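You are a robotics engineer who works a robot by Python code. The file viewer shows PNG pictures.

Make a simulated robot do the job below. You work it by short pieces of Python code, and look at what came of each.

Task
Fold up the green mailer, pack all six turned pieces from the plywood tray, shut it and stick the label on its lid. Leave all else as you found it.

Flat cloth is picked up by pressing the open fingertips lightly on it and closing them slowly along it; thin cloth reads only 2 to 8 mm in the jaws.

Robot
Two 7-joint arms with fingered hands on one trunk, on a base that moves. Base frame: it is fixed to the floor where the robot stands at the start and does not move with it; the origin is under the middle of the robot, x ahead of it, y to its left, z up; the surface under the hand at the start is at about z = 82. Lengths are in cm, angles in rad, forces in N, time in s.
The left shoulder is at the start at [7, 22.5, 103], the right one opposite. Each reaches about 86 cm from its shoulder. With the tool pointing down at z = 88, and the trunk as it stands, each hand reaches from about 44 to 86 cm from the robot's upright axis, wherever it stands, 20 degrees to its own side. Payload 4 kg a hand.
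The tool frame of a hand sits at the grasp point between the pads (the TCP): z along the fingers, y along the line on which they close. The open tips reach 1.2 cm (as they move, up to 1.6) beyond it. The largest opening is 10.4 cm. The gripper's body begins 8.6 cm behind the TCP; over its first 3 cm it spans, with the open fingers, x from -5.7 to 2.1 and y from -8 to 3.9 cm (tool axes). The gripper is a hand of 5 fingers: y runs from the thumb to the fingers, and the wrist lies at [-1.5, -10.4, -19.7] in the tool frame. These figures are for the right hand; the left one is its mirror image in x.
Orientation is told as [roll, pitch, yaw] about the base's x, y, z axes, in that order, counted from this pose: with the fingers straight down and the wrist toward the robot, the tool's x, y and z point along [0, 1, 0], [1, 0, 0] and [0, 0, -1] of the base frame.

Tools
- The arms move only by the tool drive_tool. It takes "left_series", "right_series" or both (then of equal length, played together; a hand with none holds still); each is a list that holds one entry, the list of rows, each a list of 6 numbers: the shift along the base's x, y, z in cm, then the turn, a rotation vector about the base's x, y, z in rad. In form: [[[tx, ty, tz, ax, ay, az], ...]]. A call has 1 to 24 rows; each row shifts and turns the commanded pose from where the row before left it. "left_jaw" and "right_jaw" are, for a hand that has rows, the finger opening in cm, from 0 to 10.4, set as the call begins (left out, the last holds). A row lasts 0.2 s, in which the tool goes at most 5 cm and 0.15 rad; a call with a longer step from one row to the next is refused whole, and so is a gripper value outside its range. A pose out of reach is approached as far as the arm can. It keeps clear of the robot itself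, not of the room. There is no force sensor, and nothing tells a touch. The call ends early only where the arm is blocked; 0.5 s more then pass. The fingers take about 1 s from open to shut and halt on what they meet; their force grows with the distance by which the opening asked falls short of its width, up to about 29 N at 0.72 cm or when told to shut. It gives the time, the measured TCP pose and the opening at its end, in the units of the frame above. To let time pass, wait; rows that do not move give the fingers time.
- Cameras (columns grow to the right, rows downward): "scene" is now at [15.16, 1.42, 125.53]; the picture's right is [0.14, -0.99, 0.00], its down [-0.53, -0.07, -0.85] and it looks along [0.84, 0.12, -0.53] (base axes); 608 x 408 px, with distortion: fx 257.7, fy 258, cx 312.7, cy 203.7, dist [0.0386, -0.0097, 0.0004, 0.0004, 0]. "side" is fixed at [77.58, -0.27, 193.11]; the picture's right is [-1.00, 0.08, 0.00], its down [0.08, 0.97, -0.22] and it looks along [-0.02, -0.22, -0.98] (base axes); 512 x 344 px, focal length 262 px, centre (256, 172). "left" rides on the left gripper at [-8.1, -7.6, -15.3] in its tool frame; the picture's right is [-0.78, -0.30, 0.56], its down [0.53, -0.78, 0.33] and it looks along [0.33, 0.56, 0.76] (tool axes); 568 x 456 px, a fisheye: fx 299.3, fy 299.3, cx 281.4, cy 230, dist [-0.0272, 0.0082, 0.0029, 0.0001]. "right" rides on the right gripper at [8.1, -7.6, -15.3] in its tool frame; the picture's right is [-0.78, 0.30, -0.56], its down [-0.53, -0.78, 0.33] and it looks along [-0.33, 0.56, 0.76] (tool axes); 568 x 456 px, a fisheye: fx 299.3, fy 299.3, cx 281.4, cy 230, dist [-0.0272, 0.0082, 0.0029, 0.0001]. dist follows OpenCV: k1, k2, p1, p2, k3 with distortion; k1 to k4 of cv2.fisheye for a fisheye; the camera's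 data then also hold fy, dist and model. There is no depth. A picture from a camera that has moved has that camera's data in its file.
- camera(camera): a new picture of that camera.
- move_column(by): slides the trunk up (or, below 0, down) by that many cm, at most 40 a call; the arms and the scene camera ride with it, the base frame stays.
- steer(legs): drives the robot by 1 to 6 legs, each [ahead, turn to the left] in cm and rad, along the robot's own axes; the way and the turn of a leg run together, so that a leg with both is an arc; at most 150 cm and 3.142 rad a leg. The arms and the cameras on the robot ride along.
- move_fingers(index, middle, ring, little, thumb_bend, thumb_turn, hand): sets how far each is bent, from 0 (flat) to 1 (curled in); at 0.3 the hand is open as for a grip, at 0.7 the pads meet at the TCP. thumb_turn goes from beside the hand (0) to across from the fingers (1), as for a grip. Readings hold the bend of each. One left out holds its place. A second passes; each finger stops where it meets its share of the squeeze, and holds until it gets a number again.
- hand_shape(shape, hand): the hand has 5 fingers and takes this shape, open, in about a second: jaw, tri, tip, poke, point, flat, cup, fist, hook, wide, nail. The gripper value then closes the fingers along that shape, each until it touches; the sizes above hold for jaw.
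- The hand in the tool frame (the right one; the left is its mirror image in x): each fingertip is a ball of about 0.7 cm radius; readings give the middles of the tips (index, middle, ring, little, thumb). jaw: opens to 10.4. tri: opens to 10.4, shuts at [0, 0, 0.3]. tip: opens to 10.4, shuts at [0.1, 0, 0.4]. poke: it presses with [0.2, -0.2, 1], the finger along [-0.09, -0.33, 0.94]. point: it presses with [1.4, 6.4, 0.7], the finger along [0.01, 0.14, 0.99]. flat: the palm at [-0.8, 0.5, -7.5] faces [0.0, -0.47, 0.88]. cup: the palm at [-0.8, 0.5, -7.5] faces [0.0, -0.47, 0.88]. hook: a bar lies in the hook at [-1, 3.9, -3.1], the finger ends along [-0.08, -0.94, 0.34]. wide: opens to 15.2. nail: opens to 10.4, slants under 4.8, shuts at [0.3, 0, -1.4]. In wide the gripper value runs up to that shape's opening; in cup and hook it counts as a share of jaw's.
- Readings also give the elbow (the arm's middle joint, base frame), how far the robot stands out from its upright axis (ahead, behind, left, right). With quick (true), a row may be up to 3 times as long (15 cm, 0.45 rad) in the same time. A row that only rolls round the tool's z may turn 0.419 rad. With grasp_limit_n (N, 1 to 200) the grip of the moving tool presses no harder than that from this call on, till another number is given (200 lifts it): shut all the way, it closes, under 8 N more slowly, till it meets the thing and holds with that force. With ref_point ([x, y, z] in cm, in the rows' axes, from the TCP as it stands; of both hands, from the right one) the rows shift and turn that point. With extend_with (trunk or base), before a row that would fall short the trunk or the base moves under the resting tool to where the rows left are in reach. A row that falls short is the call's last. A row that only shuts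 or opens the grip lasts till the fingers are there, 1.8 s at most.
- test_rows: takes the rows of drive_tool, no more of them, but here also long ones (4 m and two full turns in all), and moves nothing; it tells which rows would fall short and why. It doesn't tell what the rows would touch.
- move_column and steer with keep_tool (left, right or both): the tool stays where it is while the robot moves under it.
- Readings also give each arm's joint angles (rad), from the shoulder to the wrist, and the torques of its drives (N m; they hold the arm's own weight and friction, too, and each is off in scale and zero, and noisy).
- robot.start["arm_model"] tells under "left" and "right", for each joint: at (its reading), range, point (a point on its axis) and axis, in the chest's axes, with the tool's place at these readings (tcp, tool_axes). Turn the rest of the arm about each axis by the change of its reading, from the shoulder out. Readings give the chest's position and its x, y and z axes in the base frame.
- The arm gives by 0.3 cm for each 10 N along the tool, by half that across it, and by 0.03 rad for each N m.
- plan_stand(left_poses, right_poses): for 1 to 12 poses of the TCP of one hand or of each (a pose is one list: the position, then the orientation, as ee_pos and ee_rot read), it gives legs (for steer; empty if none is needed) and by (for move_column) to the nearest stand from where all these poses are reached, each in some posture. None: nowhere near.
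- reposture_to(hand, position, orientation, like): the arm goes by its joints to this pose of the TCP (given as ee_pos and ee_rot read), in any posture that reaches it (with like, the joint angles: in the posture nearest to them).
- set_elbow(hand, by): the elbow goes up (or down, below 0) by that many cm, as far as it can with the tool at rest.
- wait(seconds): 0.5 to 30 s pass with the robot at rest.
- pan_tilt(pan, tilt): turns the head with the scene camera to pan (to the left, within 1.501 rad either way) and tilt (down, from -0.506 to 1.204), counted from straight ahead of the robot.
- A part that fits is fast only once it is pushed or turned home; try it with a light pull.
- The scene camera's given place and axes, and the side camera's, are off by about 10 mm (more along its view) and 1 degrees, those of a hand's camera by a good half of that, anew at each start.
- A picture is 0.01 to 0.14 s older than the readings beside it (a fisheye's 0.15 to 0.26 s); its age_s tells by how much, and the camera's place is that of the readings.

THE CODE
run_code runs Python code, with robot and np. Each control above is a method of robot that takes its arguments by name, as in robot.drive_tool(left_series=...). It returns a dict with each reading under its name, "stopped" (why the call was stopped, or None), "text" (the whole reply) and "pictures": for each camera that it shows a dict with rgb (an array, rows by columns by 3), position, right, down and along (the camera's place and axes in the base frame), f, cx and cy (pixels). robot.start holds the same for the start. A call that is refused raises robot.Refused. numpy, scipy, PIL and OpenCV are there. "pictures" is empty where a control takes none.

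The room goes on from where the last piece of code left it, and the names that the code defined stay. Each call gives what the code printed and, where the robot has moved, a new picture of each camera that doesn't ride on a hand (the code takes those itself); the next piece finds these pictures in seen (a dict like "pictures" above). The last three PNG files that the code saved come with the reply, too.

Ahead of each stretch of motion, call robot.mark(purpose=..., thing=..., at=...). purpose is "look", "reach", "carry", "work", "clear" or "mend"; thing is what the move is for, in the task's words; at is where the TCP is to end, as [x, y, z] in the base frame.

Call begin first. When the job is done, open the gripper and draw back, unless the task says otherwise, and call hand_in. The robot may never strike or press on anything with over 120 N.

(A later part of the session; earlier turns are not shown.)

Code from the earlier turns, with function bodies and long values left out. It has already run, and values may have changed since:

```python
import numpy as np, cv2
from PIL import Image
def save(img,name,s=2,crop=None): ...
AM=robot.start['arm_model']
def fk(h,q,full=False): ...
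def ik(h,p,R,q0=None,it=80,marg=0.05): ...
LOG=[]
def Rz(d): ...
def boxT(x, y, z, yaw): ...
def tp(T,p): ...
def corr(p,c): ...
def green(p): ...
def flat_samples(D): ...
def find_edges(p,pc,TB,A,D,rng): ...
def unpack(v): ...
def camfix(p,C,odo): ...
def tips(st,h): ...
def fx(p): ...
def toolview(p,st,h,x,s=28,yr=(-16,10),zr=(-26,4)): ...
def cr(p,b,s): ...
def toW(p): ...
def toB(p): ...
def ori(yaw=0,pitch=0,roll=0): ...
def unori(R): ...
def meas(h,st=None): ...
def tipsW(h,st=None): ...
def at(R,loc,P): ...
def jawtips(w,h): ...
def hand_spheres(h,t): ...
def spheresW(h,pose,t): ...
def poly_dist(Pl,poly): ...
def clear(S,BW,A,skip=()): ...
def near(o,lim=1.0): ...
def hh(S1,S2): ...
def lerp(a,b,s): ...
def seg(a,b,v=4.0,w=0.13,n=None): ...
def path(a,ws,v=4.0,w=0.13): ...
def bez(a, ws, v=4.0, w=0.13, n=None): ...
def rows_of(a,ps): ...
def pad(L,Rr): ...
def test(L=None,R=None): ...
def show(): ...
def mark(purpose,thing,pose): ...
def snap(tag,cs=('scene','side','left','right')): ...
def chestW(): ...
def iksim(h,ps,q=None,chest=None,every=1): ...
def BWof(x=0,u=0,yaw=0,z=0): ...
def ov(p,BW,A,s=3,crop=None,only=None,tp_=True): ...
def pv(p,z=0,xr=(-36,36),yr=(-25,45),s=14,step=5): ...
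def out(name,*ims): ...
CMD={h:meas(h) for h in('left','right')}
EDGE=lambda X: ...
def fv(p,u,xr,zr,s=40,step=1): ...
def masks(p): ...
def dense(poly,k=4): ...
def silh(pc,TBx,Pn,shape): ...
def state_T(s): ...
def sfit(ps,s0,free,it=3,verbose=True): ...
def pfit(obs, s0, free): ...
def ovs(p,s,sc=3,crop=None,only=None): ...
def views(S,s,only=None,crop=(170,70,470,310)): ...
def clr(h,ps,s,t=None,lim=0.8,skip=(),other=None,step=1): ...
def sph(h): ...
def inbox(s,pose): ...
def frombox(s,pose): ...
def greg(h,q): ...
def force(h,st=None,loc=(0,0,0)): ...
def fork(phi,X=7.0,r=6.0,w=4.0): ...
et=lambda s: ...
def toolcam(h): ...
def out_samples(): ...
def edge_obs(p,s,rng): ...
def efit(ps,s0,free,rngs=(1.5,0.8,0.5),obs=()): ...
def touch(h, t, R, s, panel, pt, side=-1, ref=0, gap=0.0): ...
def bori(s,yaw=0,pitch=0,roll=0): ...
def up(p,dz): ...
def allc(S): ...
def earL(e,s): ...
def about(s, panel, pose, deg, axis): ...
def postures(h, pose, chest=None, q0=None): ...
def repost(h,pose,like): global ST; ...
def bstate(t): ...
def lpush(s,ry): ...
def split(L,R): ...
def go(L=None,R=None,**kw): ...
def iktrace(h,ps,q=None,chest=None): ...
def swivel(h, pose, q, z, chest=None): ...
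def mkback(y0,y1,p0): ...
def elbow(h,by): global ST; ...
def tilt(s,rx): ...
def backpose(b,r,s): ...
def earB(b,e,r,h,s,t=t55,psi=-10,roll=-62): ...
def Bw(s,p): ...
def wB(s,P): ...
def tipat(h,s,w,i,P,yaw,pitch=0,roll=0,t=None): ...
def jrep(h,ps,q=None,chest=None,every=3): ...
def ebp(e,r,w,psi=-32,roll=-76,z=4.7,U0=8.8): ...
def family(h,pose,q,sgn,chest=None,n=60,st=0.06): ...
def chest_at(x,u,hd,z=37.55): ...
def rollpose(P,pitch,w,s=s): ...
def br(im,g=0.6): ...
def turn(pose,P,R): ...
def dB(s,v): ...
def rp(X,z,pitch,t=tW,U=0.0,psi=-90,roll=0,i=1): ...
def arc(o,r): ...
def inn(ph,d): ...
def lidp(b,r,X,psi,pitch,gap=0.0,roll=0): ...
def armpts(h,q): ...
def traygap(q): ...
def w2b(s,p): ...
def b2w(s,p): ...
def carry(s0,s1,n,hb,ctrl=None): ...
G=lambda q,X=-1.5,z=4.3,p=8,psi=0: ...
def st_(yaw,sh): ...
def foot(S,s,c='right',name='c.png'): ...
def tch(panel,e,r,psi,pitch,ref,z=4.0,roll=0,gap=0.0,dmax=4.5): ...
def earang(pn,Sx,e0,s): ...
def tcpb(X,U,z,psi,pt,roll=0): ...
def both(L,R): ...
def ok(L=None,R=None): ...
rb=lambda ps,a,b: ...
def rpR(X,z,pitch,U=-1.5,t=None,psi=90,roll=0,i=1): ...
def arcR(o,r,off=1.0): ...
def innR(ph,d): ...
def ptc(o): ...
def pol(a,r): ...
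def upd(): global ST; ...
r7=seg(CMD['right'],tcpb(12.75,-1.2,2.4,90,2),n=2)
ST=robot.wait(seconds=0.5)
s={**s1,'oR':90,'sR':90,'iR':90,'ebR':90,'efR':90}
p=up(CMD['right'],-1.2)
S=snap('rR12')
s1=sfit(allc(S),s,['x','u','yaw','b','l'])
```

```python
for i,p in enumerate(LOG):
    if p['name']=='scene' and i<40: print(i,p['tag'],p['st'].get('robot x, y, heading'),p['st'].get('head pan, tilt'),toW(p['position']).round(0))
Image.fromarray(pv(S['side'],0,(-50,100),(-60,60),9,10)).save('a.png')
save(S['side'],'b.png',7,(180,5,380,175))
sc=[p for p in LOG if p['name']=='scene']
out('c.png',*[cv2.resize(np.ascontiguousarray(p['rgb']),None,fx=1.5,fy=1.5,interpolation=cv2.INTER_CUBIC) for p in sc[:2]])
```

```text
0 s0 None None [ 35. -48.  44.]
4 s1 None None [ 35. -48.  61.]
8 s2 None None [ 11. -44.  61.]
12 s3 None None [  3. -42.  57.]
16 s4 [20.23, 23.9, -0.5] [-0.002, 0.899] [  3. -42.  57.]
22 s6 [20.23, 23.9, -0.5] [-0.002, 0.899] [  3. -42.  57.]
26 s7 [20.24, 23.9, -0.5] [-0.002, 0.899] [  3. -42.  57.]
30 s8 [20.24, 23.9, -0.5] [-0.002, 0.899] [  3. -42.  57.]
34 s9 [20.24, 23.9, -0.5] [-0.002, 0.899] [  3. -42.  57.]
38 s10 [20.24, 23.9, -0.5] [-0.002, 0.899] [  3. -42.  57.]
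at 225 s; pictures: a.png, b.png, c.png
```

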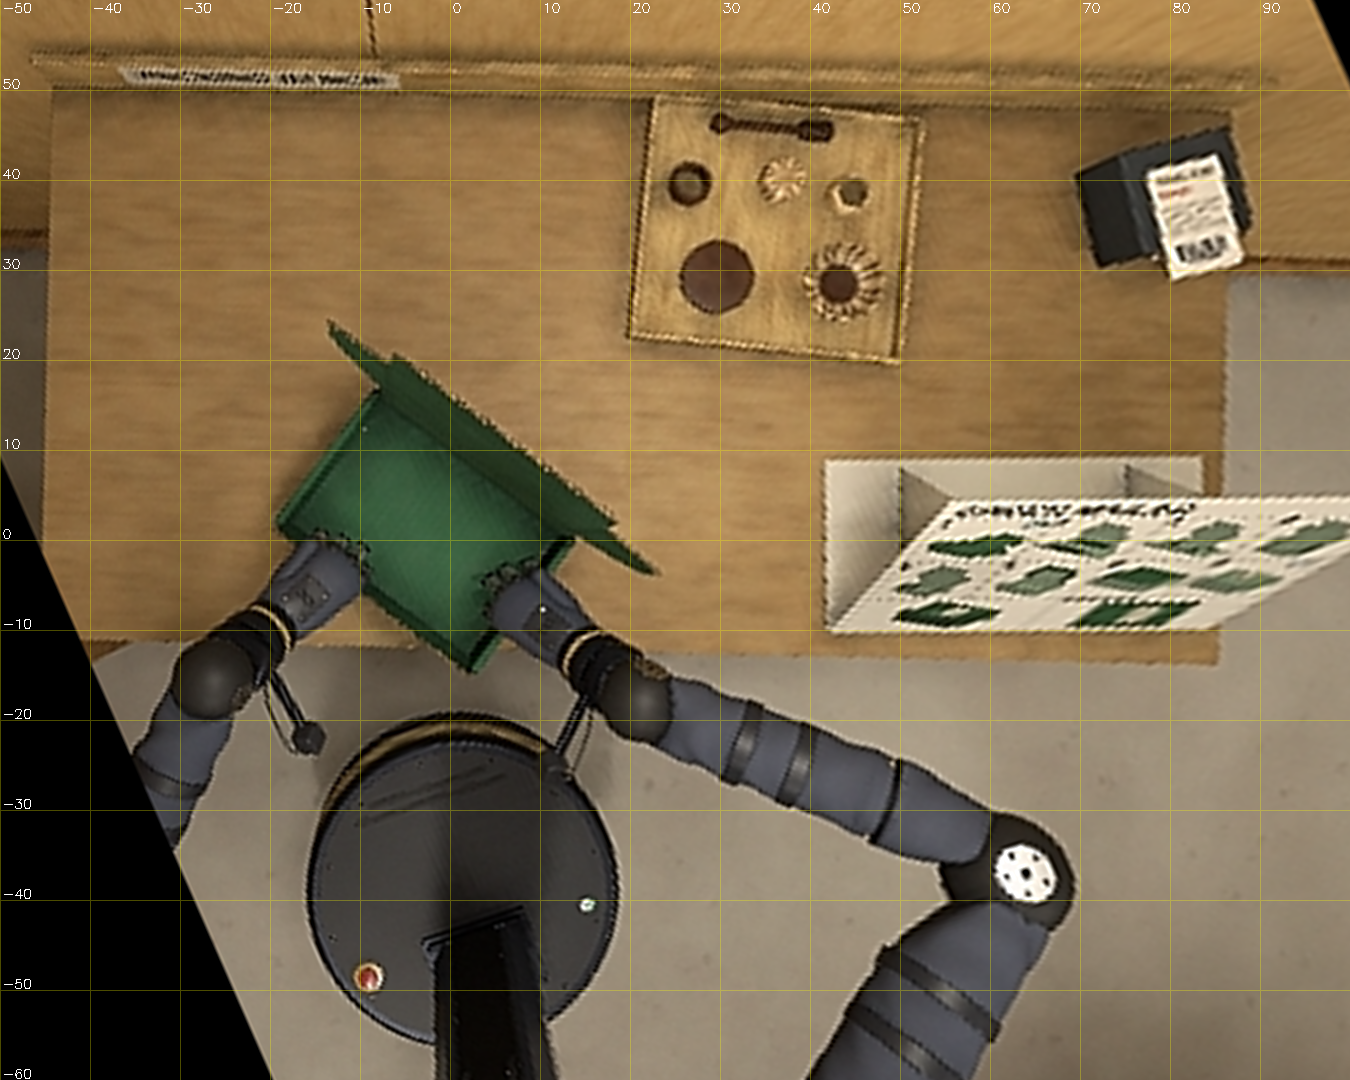

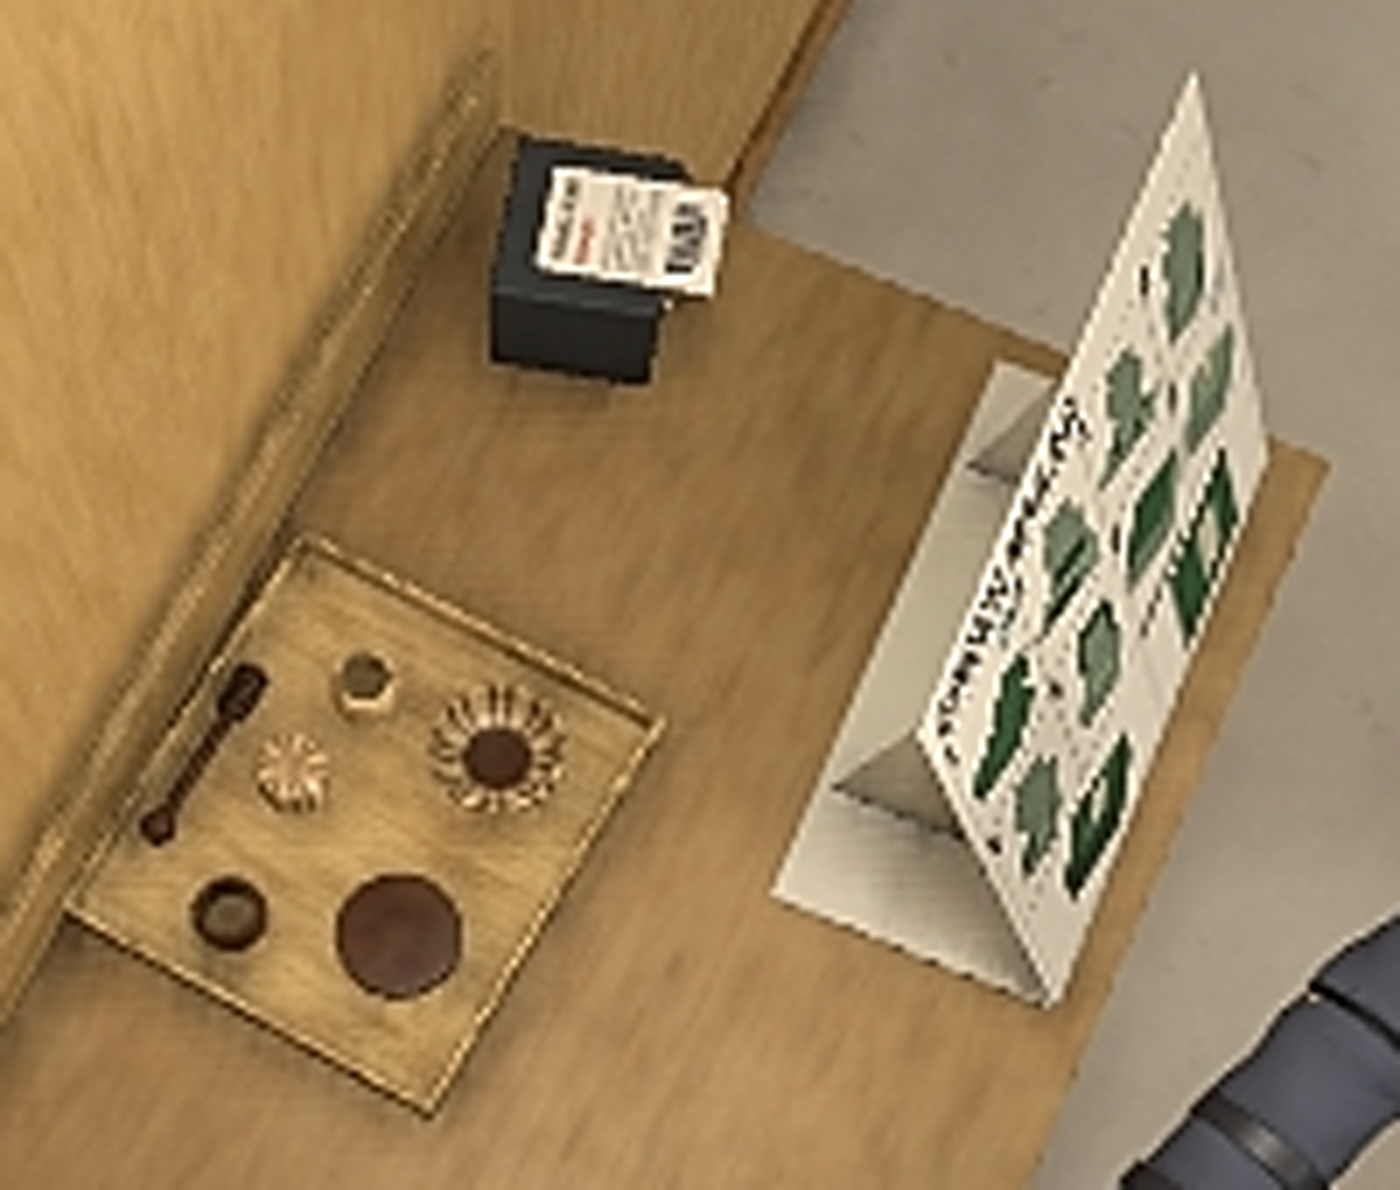

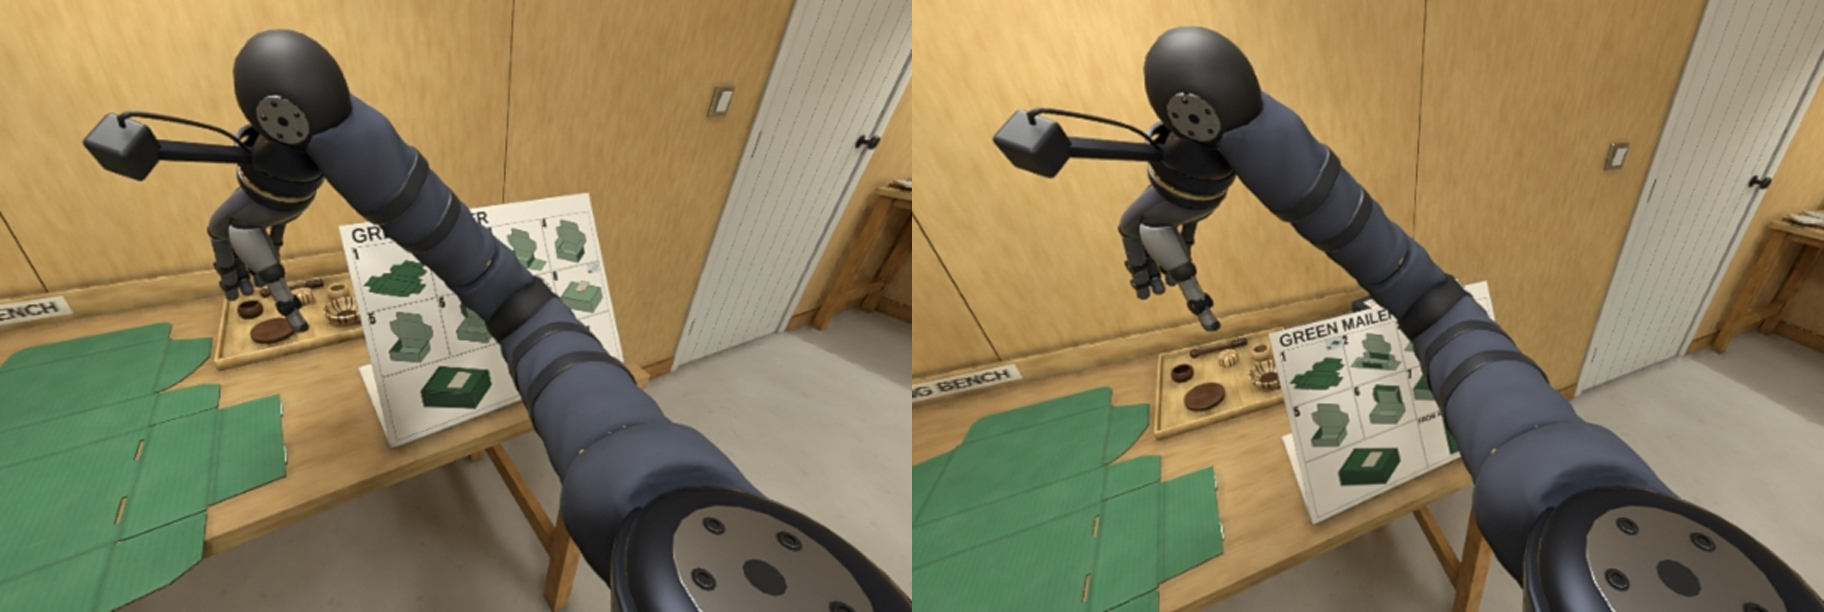

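```python
s=dict(s1)
ims=[]
for p in (LOG[0],LOG[4],S['scene']):
    if 'st' in p and p['st'].get('robot x, y, heading') is None: print('no odo',p['tag'])
    ims.append(pv(p,-82.2,(-70,130),(-80,40),4,10))
Image.fromarray(np.vstack([np.hstack(ims[:2]),np.hstack([ims[2],pv(S['side'],-82.2,(-70,130),(-80,40),4,10)])])).save('a.png')
hbL=w2b(s,up(meas('left'),0.25)); hbR=w2b(s,up(meas('right'),0.3))
sT={**s,'x':-12,'u':4,'yaw':0}
L,ss=carry(s,sT,8,hbL); R_,_=carry(s,sT,8,hbR)
print([traygap(q) for q in ss])
jrep('left',L,every=4); jrep('right',R_,every=4)
test(L=L,R=R_)
```

```text
no odo s0
no odo s1
[21.6, 20.7, 19.9, 19.4, 19.3, 19.5, 20.0, 21.0]
   0 [ 0.95  0.26 -1.04  1.26  1.13 -0.92 -0.35] e 0.0 elb [-35. -40.  20.] marg 0.66
   4 [ 0.88  0.33 -1.03  1.45  0.77 -0.95  0.16] e 0.0 elb [-36. -43.  18.] marg 0.73
   7 [ 0.83  0.31 -1.    1.51  0.51 -1.05  0.46] e 0.0 elb [-36. -43.  17.] marg 0.71
   0 [ 1.27  1.02 -1.69  1.83  1.1  -0.59  0.31] e 0.0 elb [ 43. -24.  32.] marg 0.68
   4 [ 1.3   0.84 -1.65  1.45  1.8  -0.65 -0.6 ] e 0.0 elb [ 38. -21.  31.] marg 0.91
   7 [ 1.26  0.62 -1.52  1.04  2.04 -0.92 -1.1 ] e 0.0 elb [ 31. -19.  29.] marg 0.82
left 8 every row is in reach
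left fingertips at the last pose, as now bent (base frame): [[73.6, 15.6, 85.3], [74.3, 16.9, 85.4], [75.1, 18.4, 85.7], [76.0, 19.6, 87.0], [72.8, 16.6, 85.4]]
right 8 every row is in reach
right fingertips at the last pose, as now bent (base frame): [[72.0, -0.4, 84.0], [74.1, -1.4, 84.4], [75.5, -2.2, 84.6], [76.9, -3.0, 85.7], [72.1, -2.5, 84.2]]
at 225 s; pictures: scene, side, a.png
```

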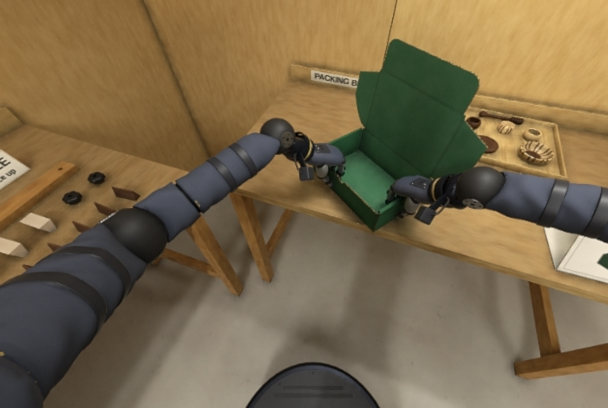

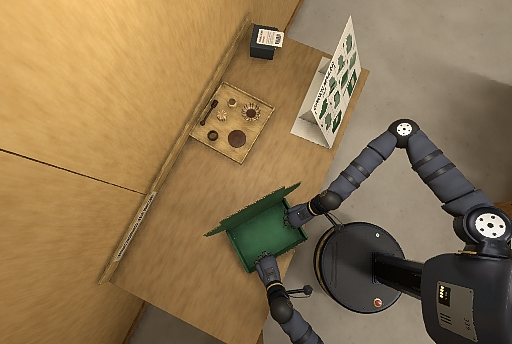

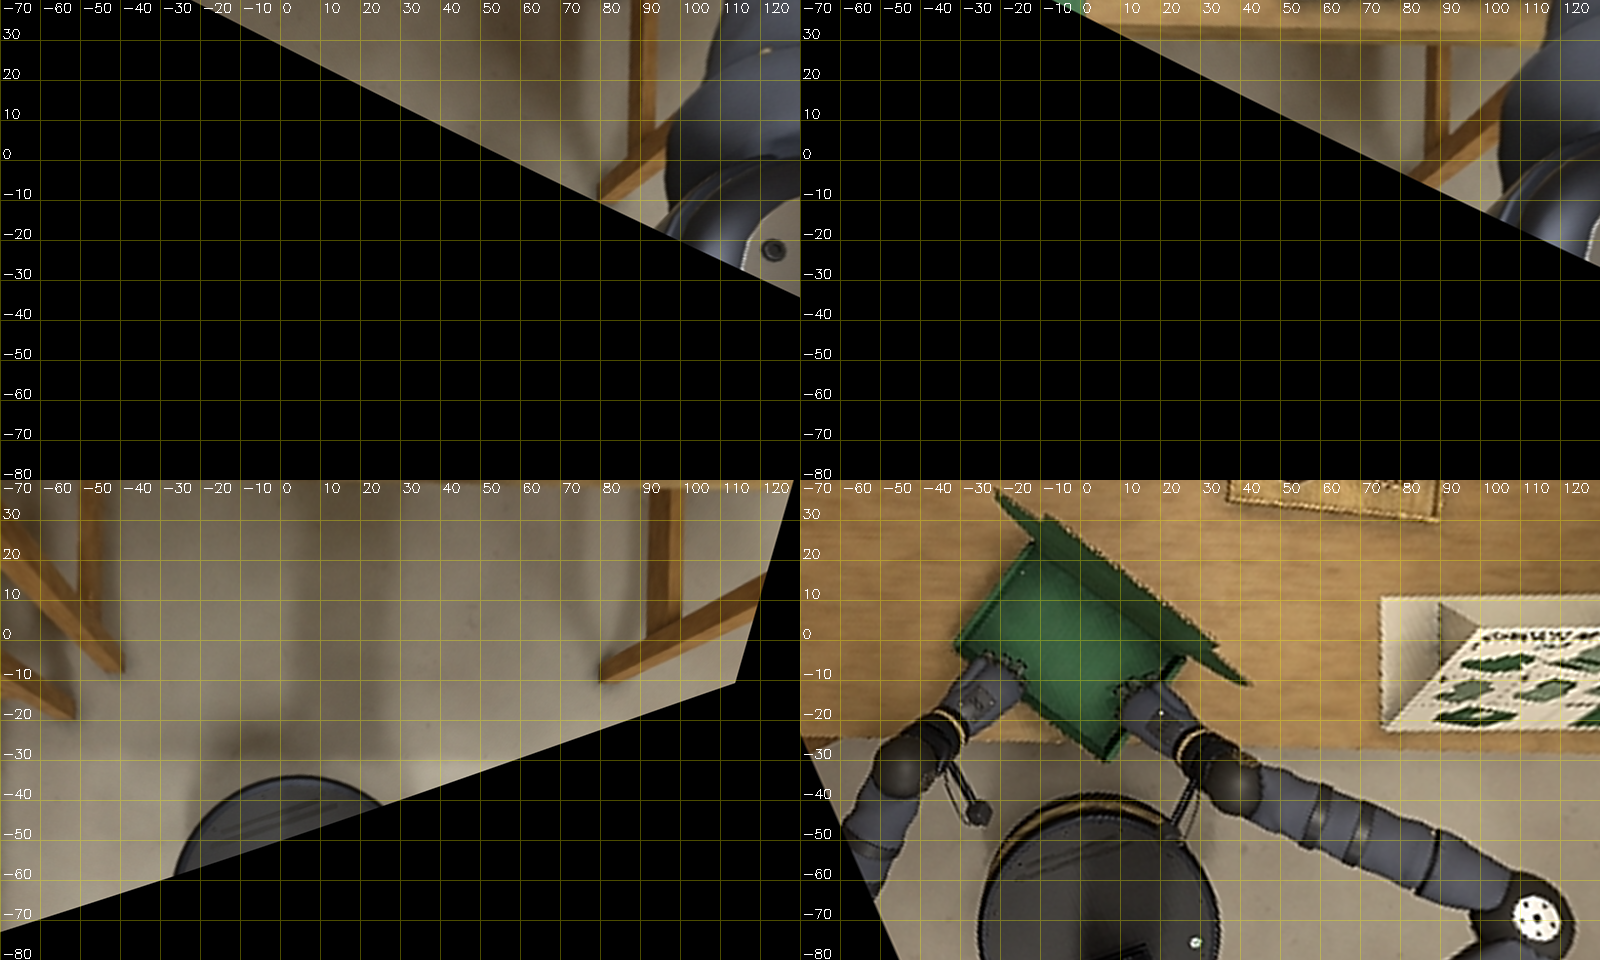

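```python
def armS(h,q,chest):
    o,C=chest; p,R,pts,ax=fk(h,q,True); P=pts@C.T+o; S=[]
    for a,b,ra,rb,tag in((P[1],P[3],6.0,5.3,30),(P[3],P[5],5.0,4.2,31)):
        for t in np.linspace(0,1,9): S.append((*(a*(1-t)+b*t),ra*(1-t)+rb*t,tag))
    return np.array(S)
print(np.array(AM['left']['range']).round(2).tolist())
o,C=chestW(); P=fk('left',ST['left_joint angles'],True)[2]@C.T+o; print(P.round(1), np.linalg.norm(P[3]-P[1]),np.linalg.norm(P[5]-P[3]))
G_={'disc':((29.4,25.8,1.5),0,0),'bowl':((43.2,22.5,3),-10,5),'dring':((25.6,35.6,2),0,10),'knob':((35.7,37,2),-10,10),'lring':((43.1,35.8,2),-15,10),'dip':((35,42.7,1.5),0,10),'dip20':((35,42.7,1.5),0,20)}
def evalstand(x,u,hd,sb,z=37.55):
    ch=chest_at(x,u,hd,z); q0=np.array([0.83,0.31,-1.,1.51,0.51,-1.05,0.46]); o,C=ch
    T={k:(np.array(v[0],float),ori(v[1],v[2])) for k,v in G_.items()}
    for k,(X,U,yw) in {'bL':(-5,0,0),'bR':(6,0,0),'bR30':(6,0,30),'bL90':(-5,0,-90)}.items(): T[k]=(Bw(sb,(X,U,2)),bori(sb,yw))
    for k,(p,R) in T.items():
        q,e1,e2,pts=ik('left',C.T@(p-o),C.T@R,q0,marg=0.01); P=pts@C.T+o; lo,hi=np.array(AM['left']['range']).T
        print('  ',k,'e',round(e1,1),'d',np.linalg.norm(P[5]-P[1]).round(0),q.round(2),'elb',P[3].round(0),near(clear(armS('left',q,ch),state_T(sb),sb),5))
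sb={**s,'x':-12,'u':4,'yaw':0}
for st_x in((36,-36,0),(40,-34,0),(32,-36,-10)):
    print(st_x); evalstand(*st_x,sb)
```

```text
[[-1.15, 2.97], [-0.4, 2.57], [-2.57, 2.57], [0.03, 2.51], [-2.86, 2.86], [-2.01, 2.01], [-3.0, 3.0]]
[[-13.2 -61.7  37.5]
 [-19.9 -63.9  37.5]
 [-24.5 -57.1  32. ]
 [-34.  -39.8  19.7]
 [-31.1 -30.2  19.3]
 [-22.  -11.2  21.2]
 [-19.1  -8.6  17.3]] 33.063033487091374 31.06331722399958
(36, -36, 0)
   disc e 0.0 d 49.0 [ 0.78  0.29 -0.92  1.51  0.29 -1.37  0.86] elb [ 6. -6. 16.] {'sR': (3.7, 30), 'oR': (3.7, 30), 'f': (3.9, 30), 'efR': (4.0, 30), 'iR': (4.3, 30)}
   bowl e 0.0 d 50.0 [ 0.79  0.05 -1.04  1.47  0.15 -1.36  0.88] elb [14. -5. 15.] {'card': (4.0, 31)}
   dring e 0.0 d 55.0 [ 0.86  0.26 -0.88  1.21  0.23 -1.04  0.77] elb [ 6. -4. 18.] {}
   knob e 0.0 d 59.0 [ 0.96  0.05 -0.94  0.96  0.28 -0.92  0.65] elb [13. -1. 20.] {}
   lring e 0.0 d 60.0 [ 1.   -0.1  -0.98  0.83  0.28 -0.87  0.64] elb [18. -1. 21.] {}
   dip e 0.0 d 64.0 [ 1.2  -0.24 -0.89  0.21  0.24 -0.64  0.71] elb [23.  1. 27.] {}
   dip20 e 0.0 d 62.0 [ 1.01 -0.11 -0.88  0.6  -0.08 -0.69  0.95] elb [19. -1. 21.] {}
   bL e 0.0 d 42.0 [-0.09  1.85 -0.74  1.83  0.92 -0.09  0.86] elb [-19. -27.  45.] {}
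   bR e 0.0 d 35.0 [ 0.05  1.71 -0.74  2.13  0.51 -0.49  1.22] elb [-19. -28.  41.] {}
   bR30 e 0.0 d 32.0 [-0.1   1.55 -0.48  2.22  0.44 -1.04  1.62] elb [-19. -27.  36.] {}
   bL90 e 0.0 d 56.0 [ 0.57  1.33 -0.81  1.15  2.1  -1.49 -1.94] elb [-18. -23.  31.] {'dL': (4.5, 31)}
(40, -34, 0)
   disc e 0.0 d 47.0 [ 0.73  0.41 -0.89  1.64  0.33 -1.37  0.86] elb [ 6. -6. 15.] {'sR': (3.5, 30), 'oR': (3.5, 30), 'f': (3.7, 30), 'efR': (3.8, 30), 'iR': (4.1, 30)}
   bowl e 0.0 d 47.0 [ 0.74  0.17 -1.02  1.64  0.17 -1.4   0.88] elb [13. -4. 14.] {'card': (4.0, 31)}
   dring e 0.0 d 53.0 [ 0.81  0.38 -0.86  1.35  0.27 -1.06  0.76] elb [ 7. -4. 17.] {}
   knob e 0.0 d 56.0 [ 0.89  0.19 -0.92  1.16  0.31 -0.98  0.65] elb [13. -1. 18.] {}
   lring e 0.0 d 57.0 [ 0.92  0.06 -0.97  1.08  0.29 -0.96  0.64] elb [17. -0. 18.] {}
   dip e 0.0 d 61.0 [ 1.02  0.01 -0.89  0.74  0.22 -0.87  0.74] elb [19.  2. 21.] {}
   dip20 e 0.0 d 59.0 [ 0.91  0.06 -0.87  0.9  -0.04 -0.8   0.9 ] elb [17. -0. 18.] {}
   bL e 0.0 d 44.0 [-0.19  1.92 -0.79  1.74  0.9   0.11  0.92] elb [-14. -24.  47.] {}
   bR e 0.0 d 36.0 [ 0.11  1.82 -0.9   2.07  0.39 -0.31  1.35] elb [-15. -26.  44.] {}
   bR30 e 0.0 d 33.0 [-0.15  1.77 -0.61  2.19  0.37 -0.81  1.84] elb [-15. -25.  43.] {}
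   bL90 e 0.0 d 58.0 [ 0.55  1.34 -0.79  1.03  2.11 -1.56 -2.05] elb [-14. -21.  31.] {'dL': (4.5, 31)}
(32, -36, -10)
   disc e 0.0 d 47.0 [ 0.71  0.41 -0.85  1.63  0.26 -1.45  0.97] elb [ 3. -2. 15.] {'sR': (2.1, 30), 'oR': (2.2, 30), 'efR': (2.5, 30), 'iR': (2.5, 30), 'f': (2.7, 30)}
   bowl e 0.0 d 49.0 [ 0.76  0.15 -0.98  1.55  0.11 -1.44  0.97] elb [12. -2. 15.] {'card': (4.0, 31)}
   dring e 0.0 d 52.0 [ 0.78  0.42 -0.82  1.37  0.19 -1.14  0.88] elb [ 3. -1. 17.] {'dR': (2.9, 31), 'sR': (3.6, 30), 'oR': (3.7, 30), 'iR': (4.0, 30), 'efR': (4.1, 30), 'f': (4.7, 30)}
   knob e 0.0 d 56.0 [ 0.89  0.21 -0.88  1.13  0.22 -1.03  0.77] elb [10.  1. 18.] {}
   lring e 0.0 d 58.0 [ 0.94  0.06 -0.92  1.    0.21 -0.98  0.75] elb [15.  2. 19.] {}
   dip e 0.0 d 61.0 [ 1.03  0.05 -0.85  0.7   0.14 -0.91  0.86] elb [16.  3. 22.] {}
   dip20 e 0.0 d 60.0 [ 0.92  0.08 -0.83  0.86 -0.12 -0.86  1.01] elb [15.  2. 19.] {}
   bL e 0.0 d 38.0 [ 0.51  1.95 -1.45  1.98 -0.04 -0.14  1.8 ] elb [-21. -25.  47.] {}
   bR e 0.0 d 31.0 [ 0.1   1.91 -1.05  2.27 -0.04 -0.51  1.91] elb [-20. -20.  47.] {}
   bR30 e 0.0 d 28.0 [-0.24  1.85 -0.65  2.35  0.25 -0.99  2.18] elb [-20. -16.  45.] {}
   bL90 e 0.0 d 52.0 [ 0.4   1.67 -1.06  1.39  2.53 -1.17 -2.09] elb [-21. -19.  39.] {'dL': (4.5, 31)}
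at 225 s; pictures: none, as the robot has not moved
```

```python
sT={**s,'x':-10,'u':8.0,'yaw':0}
hbL=w2b(s,up(meas('left'),0.45)); hbR=w2b(s,up(meas('right'),0.5))
L,ss=carry(s,sT,8,hbL); R_,_=carry(s,sT,8,hbR)
L=[b2w(s,hbL)]+L; R_=[b2w(s,hbR)]+R_
L.append(up(L[-1],-0.75)); R_.append(up(R_[-1],-0.7))
print([traygap(q) for q in ss]); jrep('right',R_,every=9)
mark('carry','green mailer',L[-1])
go(L=L,R=R_)
print(force('left'),force('right'))
S=snap('carry')
s1=sfit(allc(S),sT,['x','u','yaw','b','l'])
views(S,s1)
```

```text
[21.1, 19.5, 18.2, 17.2, 16.6, 16.5, 16.8, 17.5]
   0 [ 1.23  1.05 -1.65  1.91  0.95 -0.64  0.51] e 0.0 elb [ 44. -25.  31.] marg 0.6
   9 [ 1.26  0.52 -1.47  0.74  2.11 -1.04 -1.29] e 0.0 elb [ 28. -18.  29.] marg 0.71
left p [-14.09  -0.82   3.21] ypr [-10.9   8.    0.6] err [-0.19 -0.16  0.39] [ 0.2  0.  -0. ] w 0.05 q [0.88, 0.194, -0.997, 1.328, 0.503, -1.0, 0.421] elb [-33. -41.  18.]
right p [2.48 7.39 2.12] ypr [90.6  2.8 -0.6] err [-0.18  0.25  0.17] [0.3 0.3 0.6] w 0.43 q [1.241, 0.518, -1.419, 0.742, 2.066, -1.058, -1.297] elb [ 28. -18.  28.]
[-2.7  0.5  4.1] [ 3.3 -1.7  8.1]
sfit 6013 -> 3775 {'x': -10.4, 'u': 7.96, 'yaw': 1.51, 'b': 81.54, 'l': 5.8}
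at 227 s; pictures: scene, side, a.png, b.png
```

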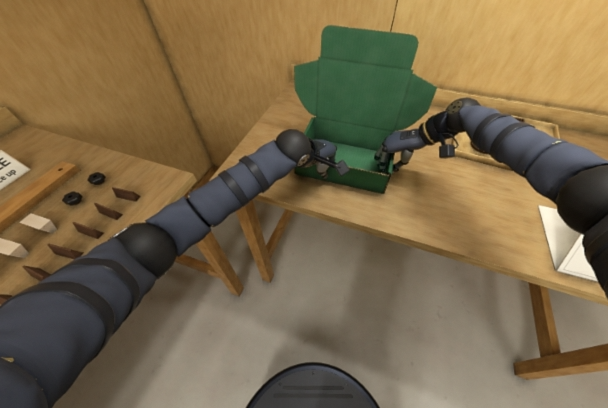

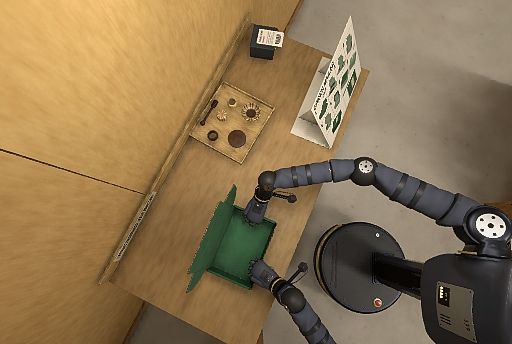

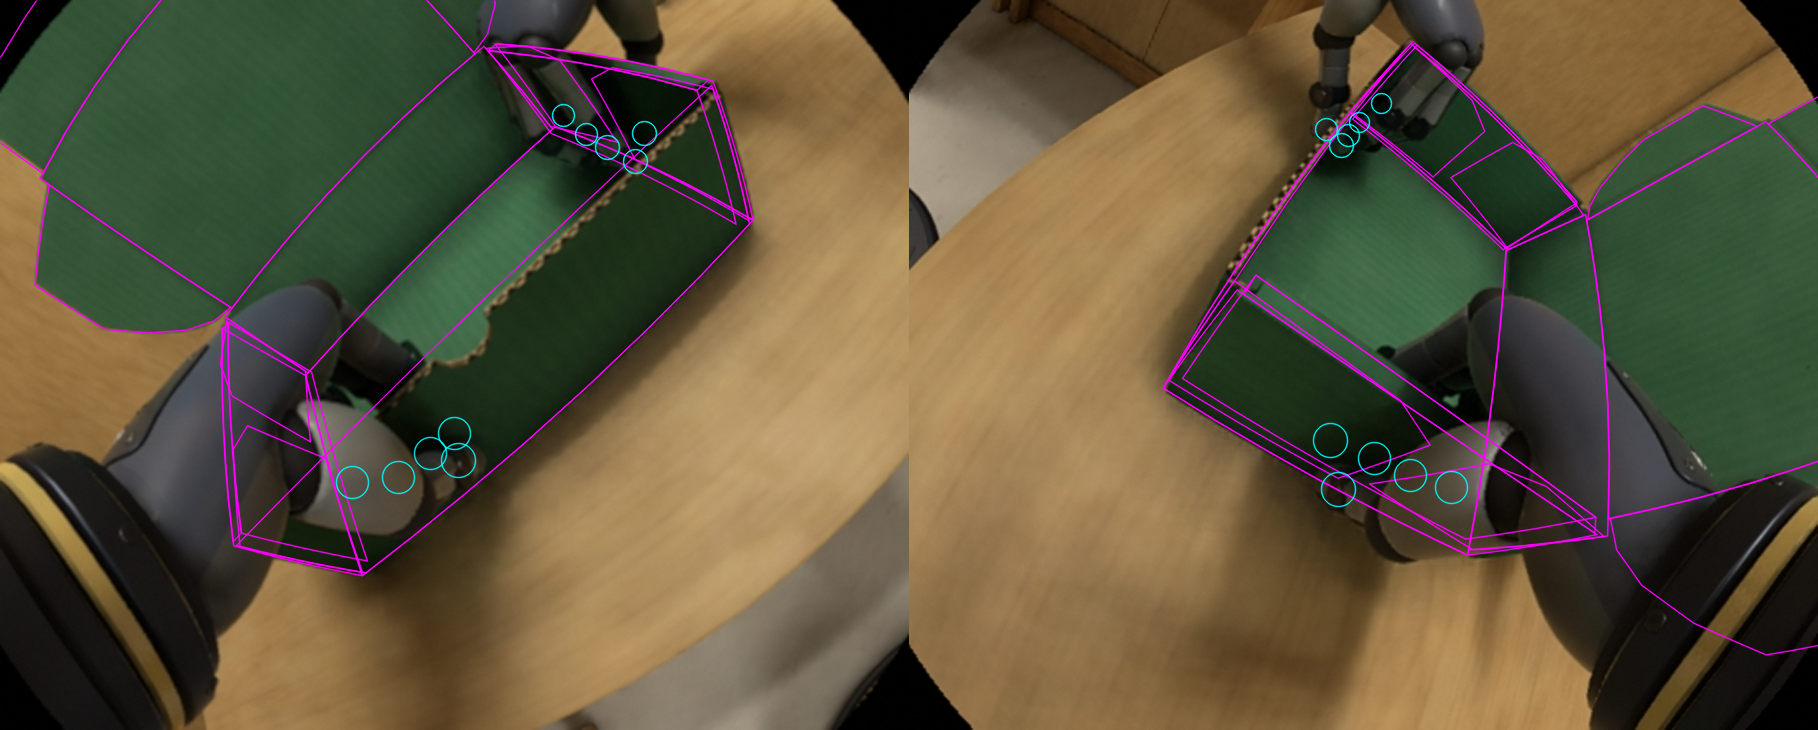

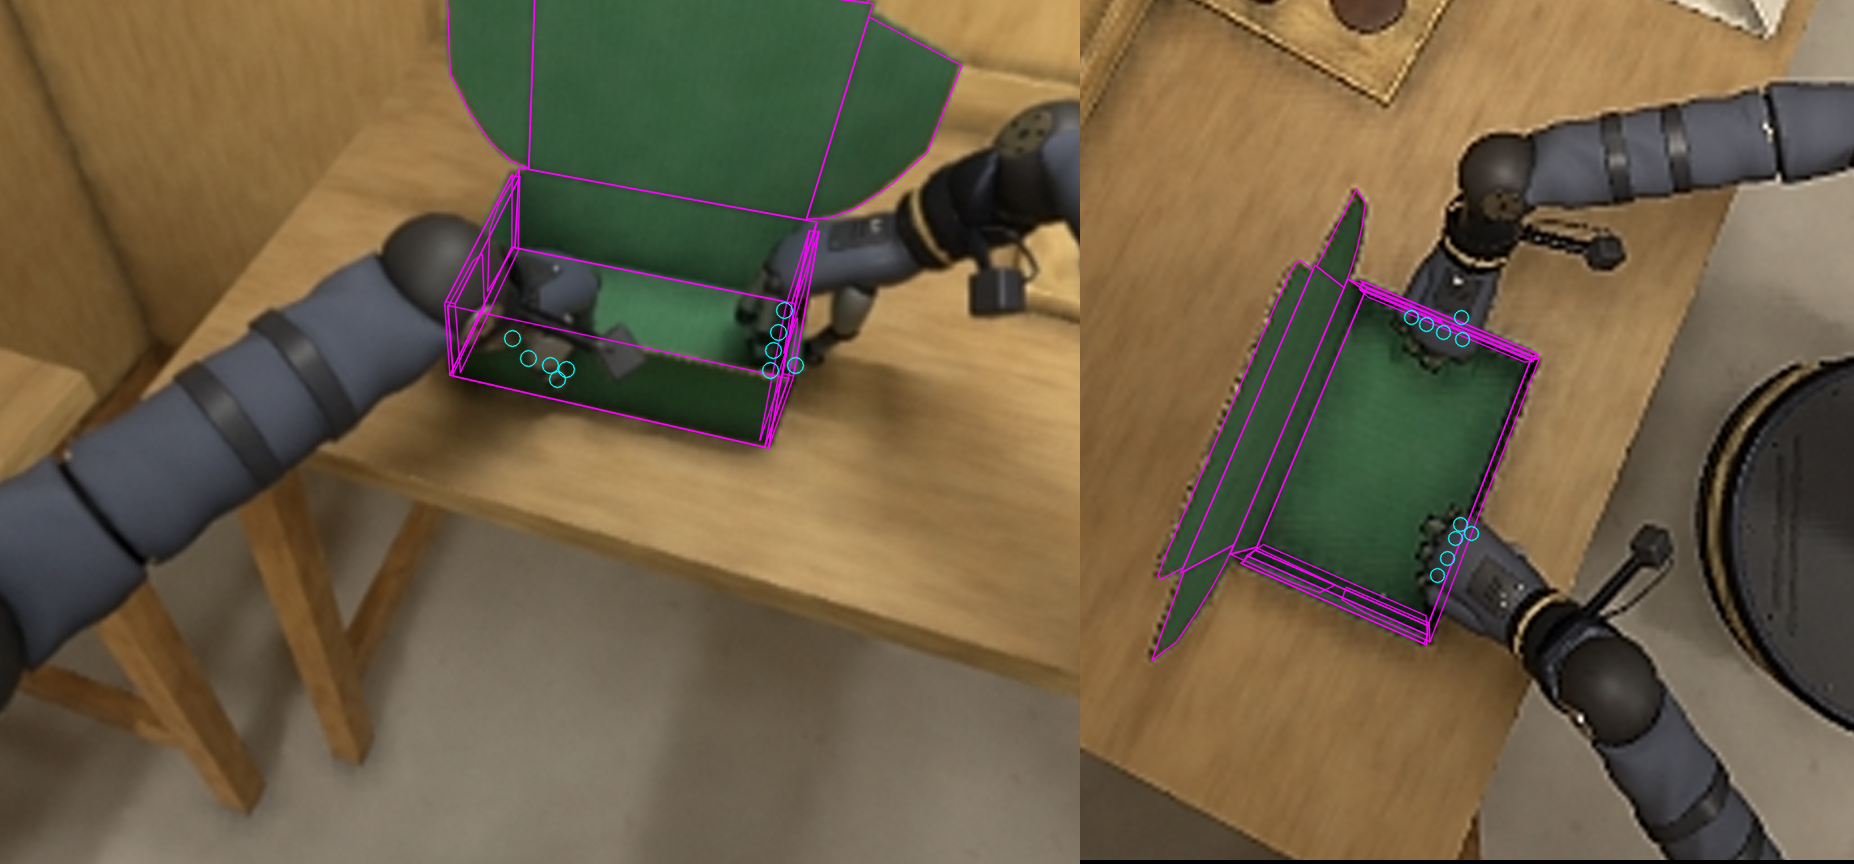

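```python
s=dict(s1); BS=dict(s1)
p0=CMD['right']; print(wB(s,p0[0]).round(2))
a=tcpb(12.6,-1.0,2.5,90,2); b=tcpb(12.7,-1.0,6.5,90,2); c=tcpb(13.3,-1.0,10.0,90,1); d=tcpb(15.3,-1.0,10.2,90,0)
mark('work','top of the right wall of the green mailer',tcpb(15.3,-1.0,8.0,90,0))
go(R=[a,a,b,c,d],rj=3.8,quiet=True)
S=snap('rR13'); print(ST['right_fingertips'],wB(s,tipsW('right')).round(2))
s1=sfit(allc(S),s,['x','u','yaw']); foot(S,s1,'side')
out('a.png',br(S['left']['rgb'],0.6),br(S['right']['rgb'],0.6))
```

```text
[13.03 -1.16  1.95]
[[0.65, 2.6, 0.34], [-0.99, 2.52, 0.36], [-2.87, 2.53, 0.01], [-4.36, 2.91, -1.26], [-0.01, -2.84, 0.18]] [[12.61 -1.58  9.54]
 [12.69  0.06  9.53]
 [12.68  1.94  9.89]
 [12.3   3.42 11.17]
 [18.05 -0.92  9.67]]
sfit 3531 -> 2901 {'x': -10.32, 'u': 8.13, 'yaw': 2.57}
at 229 s; pictures: scene, side, c.png, a.png
```

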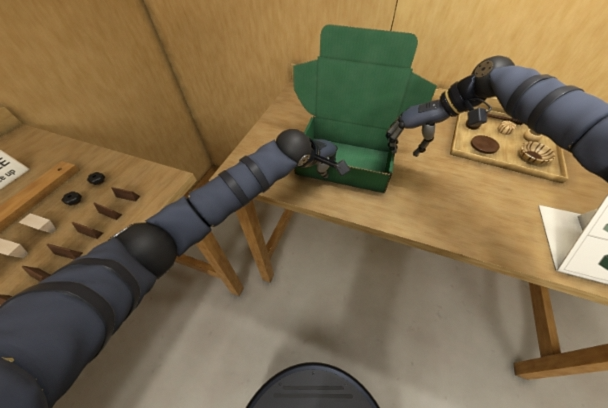

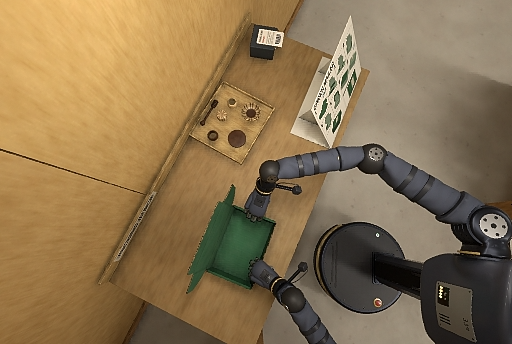

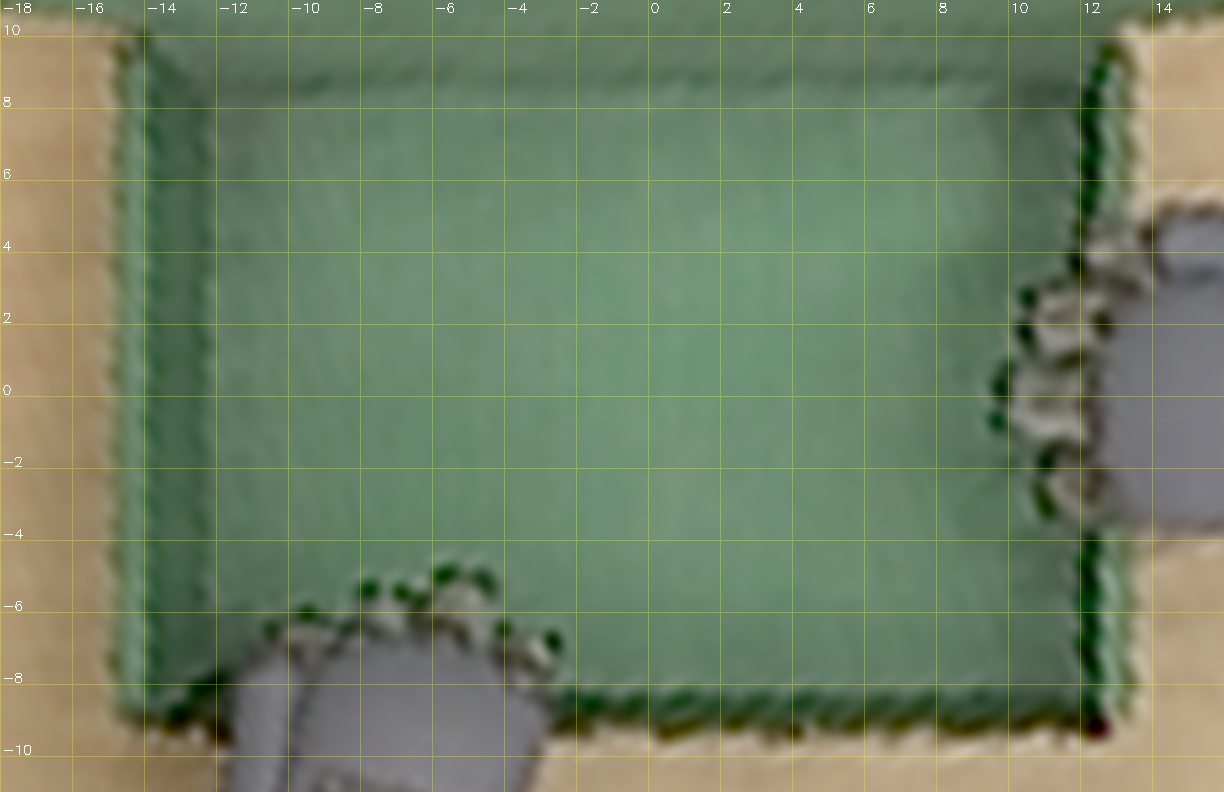

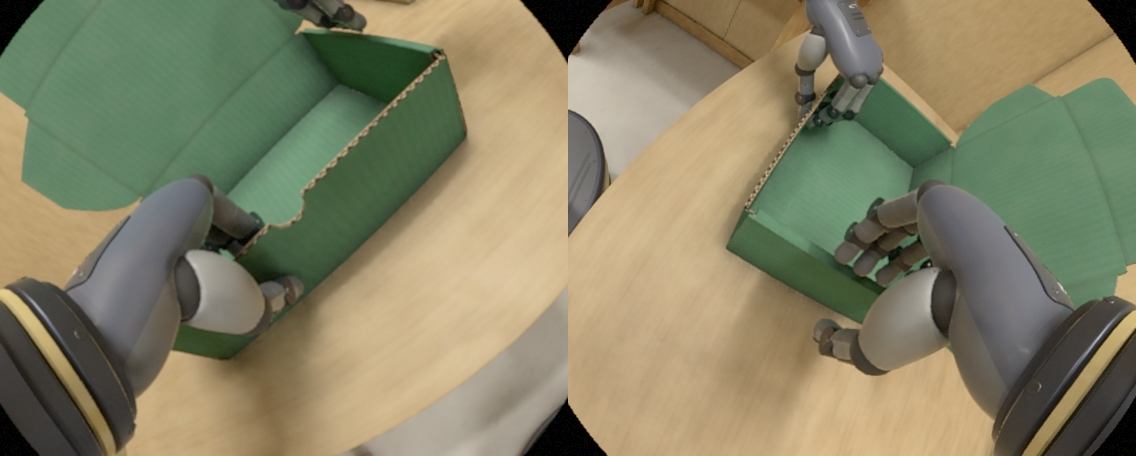

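```python
s=dict(s1)
e=tcpb(15.2,-1.0,8.0,90,0)
mark('work','top of the right wall of the green mailer',e)
go(R=seg(CMD['right'],e,n=2),quiet=True); print(force('right'),force('left'),wB(s,tipsW('right')).round(2))
def rob():
    o,C=chestW(); x,y,h=ST['robot x, y, heading']; a=toW([x,y,0])[:2]; return a[0],a[1],np.degrees(np.arctan2(-C[0,0],C[1,0]))
print(rob(),chestW()[0])
def rpose(rb_,ahead,left,z,yaw,pitch,roll=0):
    x,u,hd=rb_; return (np.array([x,u,z])+Rz(hd)@[-left,ahead,0],ori(yaw+hd,pitch,roll))
r0=rob()
TL=rpose(r0,57,14,37,-10,35); TR_=rpose(r0,57,-24,38,10,40)
Rp=bez(CMD['right'],[up(CMD['right'],14),TR_],v=4.5,w=0.14)
Lp=[up(meas('left'),3),up(meas('left'),7.5)]; Lp+=bez(Lp[-1],[up(Lp[-1],10),TL],v=4.5,w=0.14)
qR=jrep('right',Rp,every=4); qL=jrep('left',Lp,every=4)
clr('right',Rp,s,lim=1.5); clr('left',Lp,s,t=jawtips(10.4,'left'),lim=1.5)
```

```text
[-0.2 -6.1 19.7] [0.3 3.5 1.8] [[12.42 -1.97  8.63]
 [12.37 -0.16  8.61]
 [12.27  1.63  8.89]
 [11.91  3.11 10.18]
 [17.54 -1.19  8.45]]
(np.float64(3.5067820419714275), np.float64(-62.43632099755804), np.float64(18.42044707035329)) [  3.64  -63.408  37.61 ]
   0 [ 1.42  0.63 -1.46  0.88  2.05 -1.19 -1.15] e 0.0 elb [ 31. -18.  34.] marg 0.81
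   4 [ 1.6   1.01 -1.46  1.55  1.86 -0.82 -0.46] e 0.0 elb [ 42. -23.  38.] marg 0.97
   8 [ 1.74  1.23 -1.51  2.02  1.05 -0.69  0.64] e 0.0 elb [ 48. -28.  40.] marg 0.5
   10 [ 1.72  1.25 -1.44  2.19  0.68 -0.9   1.11] e 0.0 elb [ 48. -28.  40.] marg 0.32
   0 [ 0.92  0.2  -0.98  1.37  0.53 -1.06  0.42] e 0.0 elb [-33. -40.  19.] marg 0.6
   4 [ 1.06  0.31 -0.86  1.7   0.58 -1.36  0.54] e 0.0 elb [-37. -40.  23.] marg 0.65
   8 [ 1.08  0.55 -0.67  2.1   0.5  -1.51  0.71] e 0.0 elb [-44. -44.  25.] marg 0.41
   9 [ 1.08  0.61 -0.61  2.18  0.49 -1.53  0.75] e 0.0 elb [-45. -46.  26.] marg 0.34
at 230 s; pictures: scene, side
```

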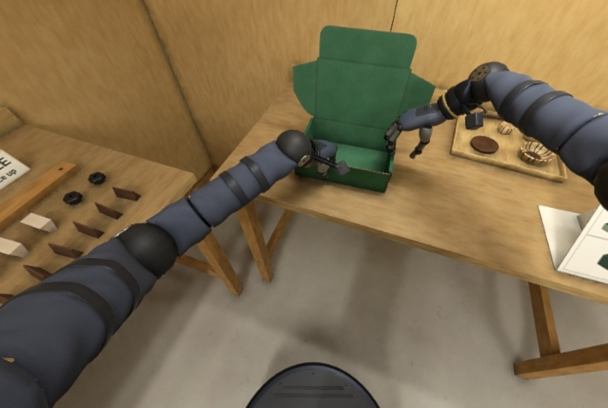

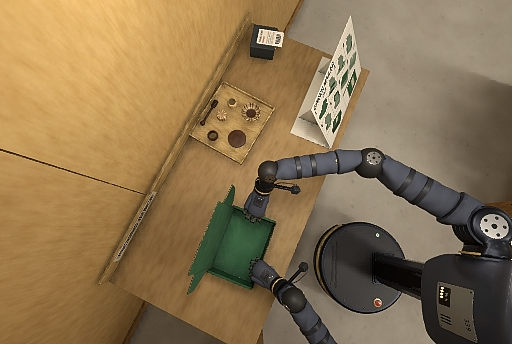

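```python
TL=rpose(r0,58,12,41,-12,35); TR_=rpose(r0,57,-24,39,10,40)
mark('clear','green mailer',TL)
ST=robot.hand_shape(shape='tri',hand='left')
print(ST['left_fingertips'],ST['left_bend'],ST['left_width'])
Rp=bez(CMD['right'],[up(CMD['right'],14),TR_],v=4.5,w=0.14)
Lp=[up(meas('left'),3.5),up(meas('left'),8)]; Lp+=bez(Lp[-1],[up(Lp[-1],10),TL],v=4.5,w=0.14)
clr('left',Lp,s,lim=1.5)
go(L=Lp,R=Rp,lj=6.5)
print(ST['left_fingertips'],ST['left_bend'],ST['left_width'])
S=snap('free')
s1=sfit(allc(S),s,['x','u','yaw','b','l','f']); foot(S,s1,'side')
views(S,s1)
```

```text
[[-0.85, 5.32, 0.47], [0.87, 5.65, 0.47], [2.5, -0.76, -5.34], [3.5, -0.99, -5.75], [-0.01, -5.43, 0.39]] [0.34, 0.31, 0.94, 0.94, 0.34, 0.98] 9.82
left p [-26.15 -11.25  40.94] ypr [ 6.6 35.1 -0.2] err [ 0.05 -0.05 -0.06] [ 0.1 -0.2  0.2] w 6.34 q [1.19, 0.529, -0.609, 2.098, 0.536, -1.576, 0.707] elb [-44. -42.  29.]
right p [ 8.2  -0.75 38.81] ypr [28.3 40.1 -0.3] err [-0.07  0.02 -0.19] [ 0.2 -0.2 -0.1] w 3.68 q [1.723, 1.246, -1.403, 2.204, 0.702, -0.923, 1.096] elb [ 48. -28.  40.]
[[-0.75, 4.01, 0.43], [0.92, 3.94, 0.46], [2.57, -0.72, -5.52], [3.55, -0.84, -6.19], [0.05, -4.05, 0.27]] [0.45, 0.45, 0.95, 0.96, 0.47, 0.99] 6.34
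sfit 12815 -> 1576 {'x': -10.78, 'u': 6.79, 'yaw': 9.44, 'b': 82.56, 'l': 4.43, 'f': 88.76}
at 235 s; pictures: scene, side, c.png, a.png, b.png
```

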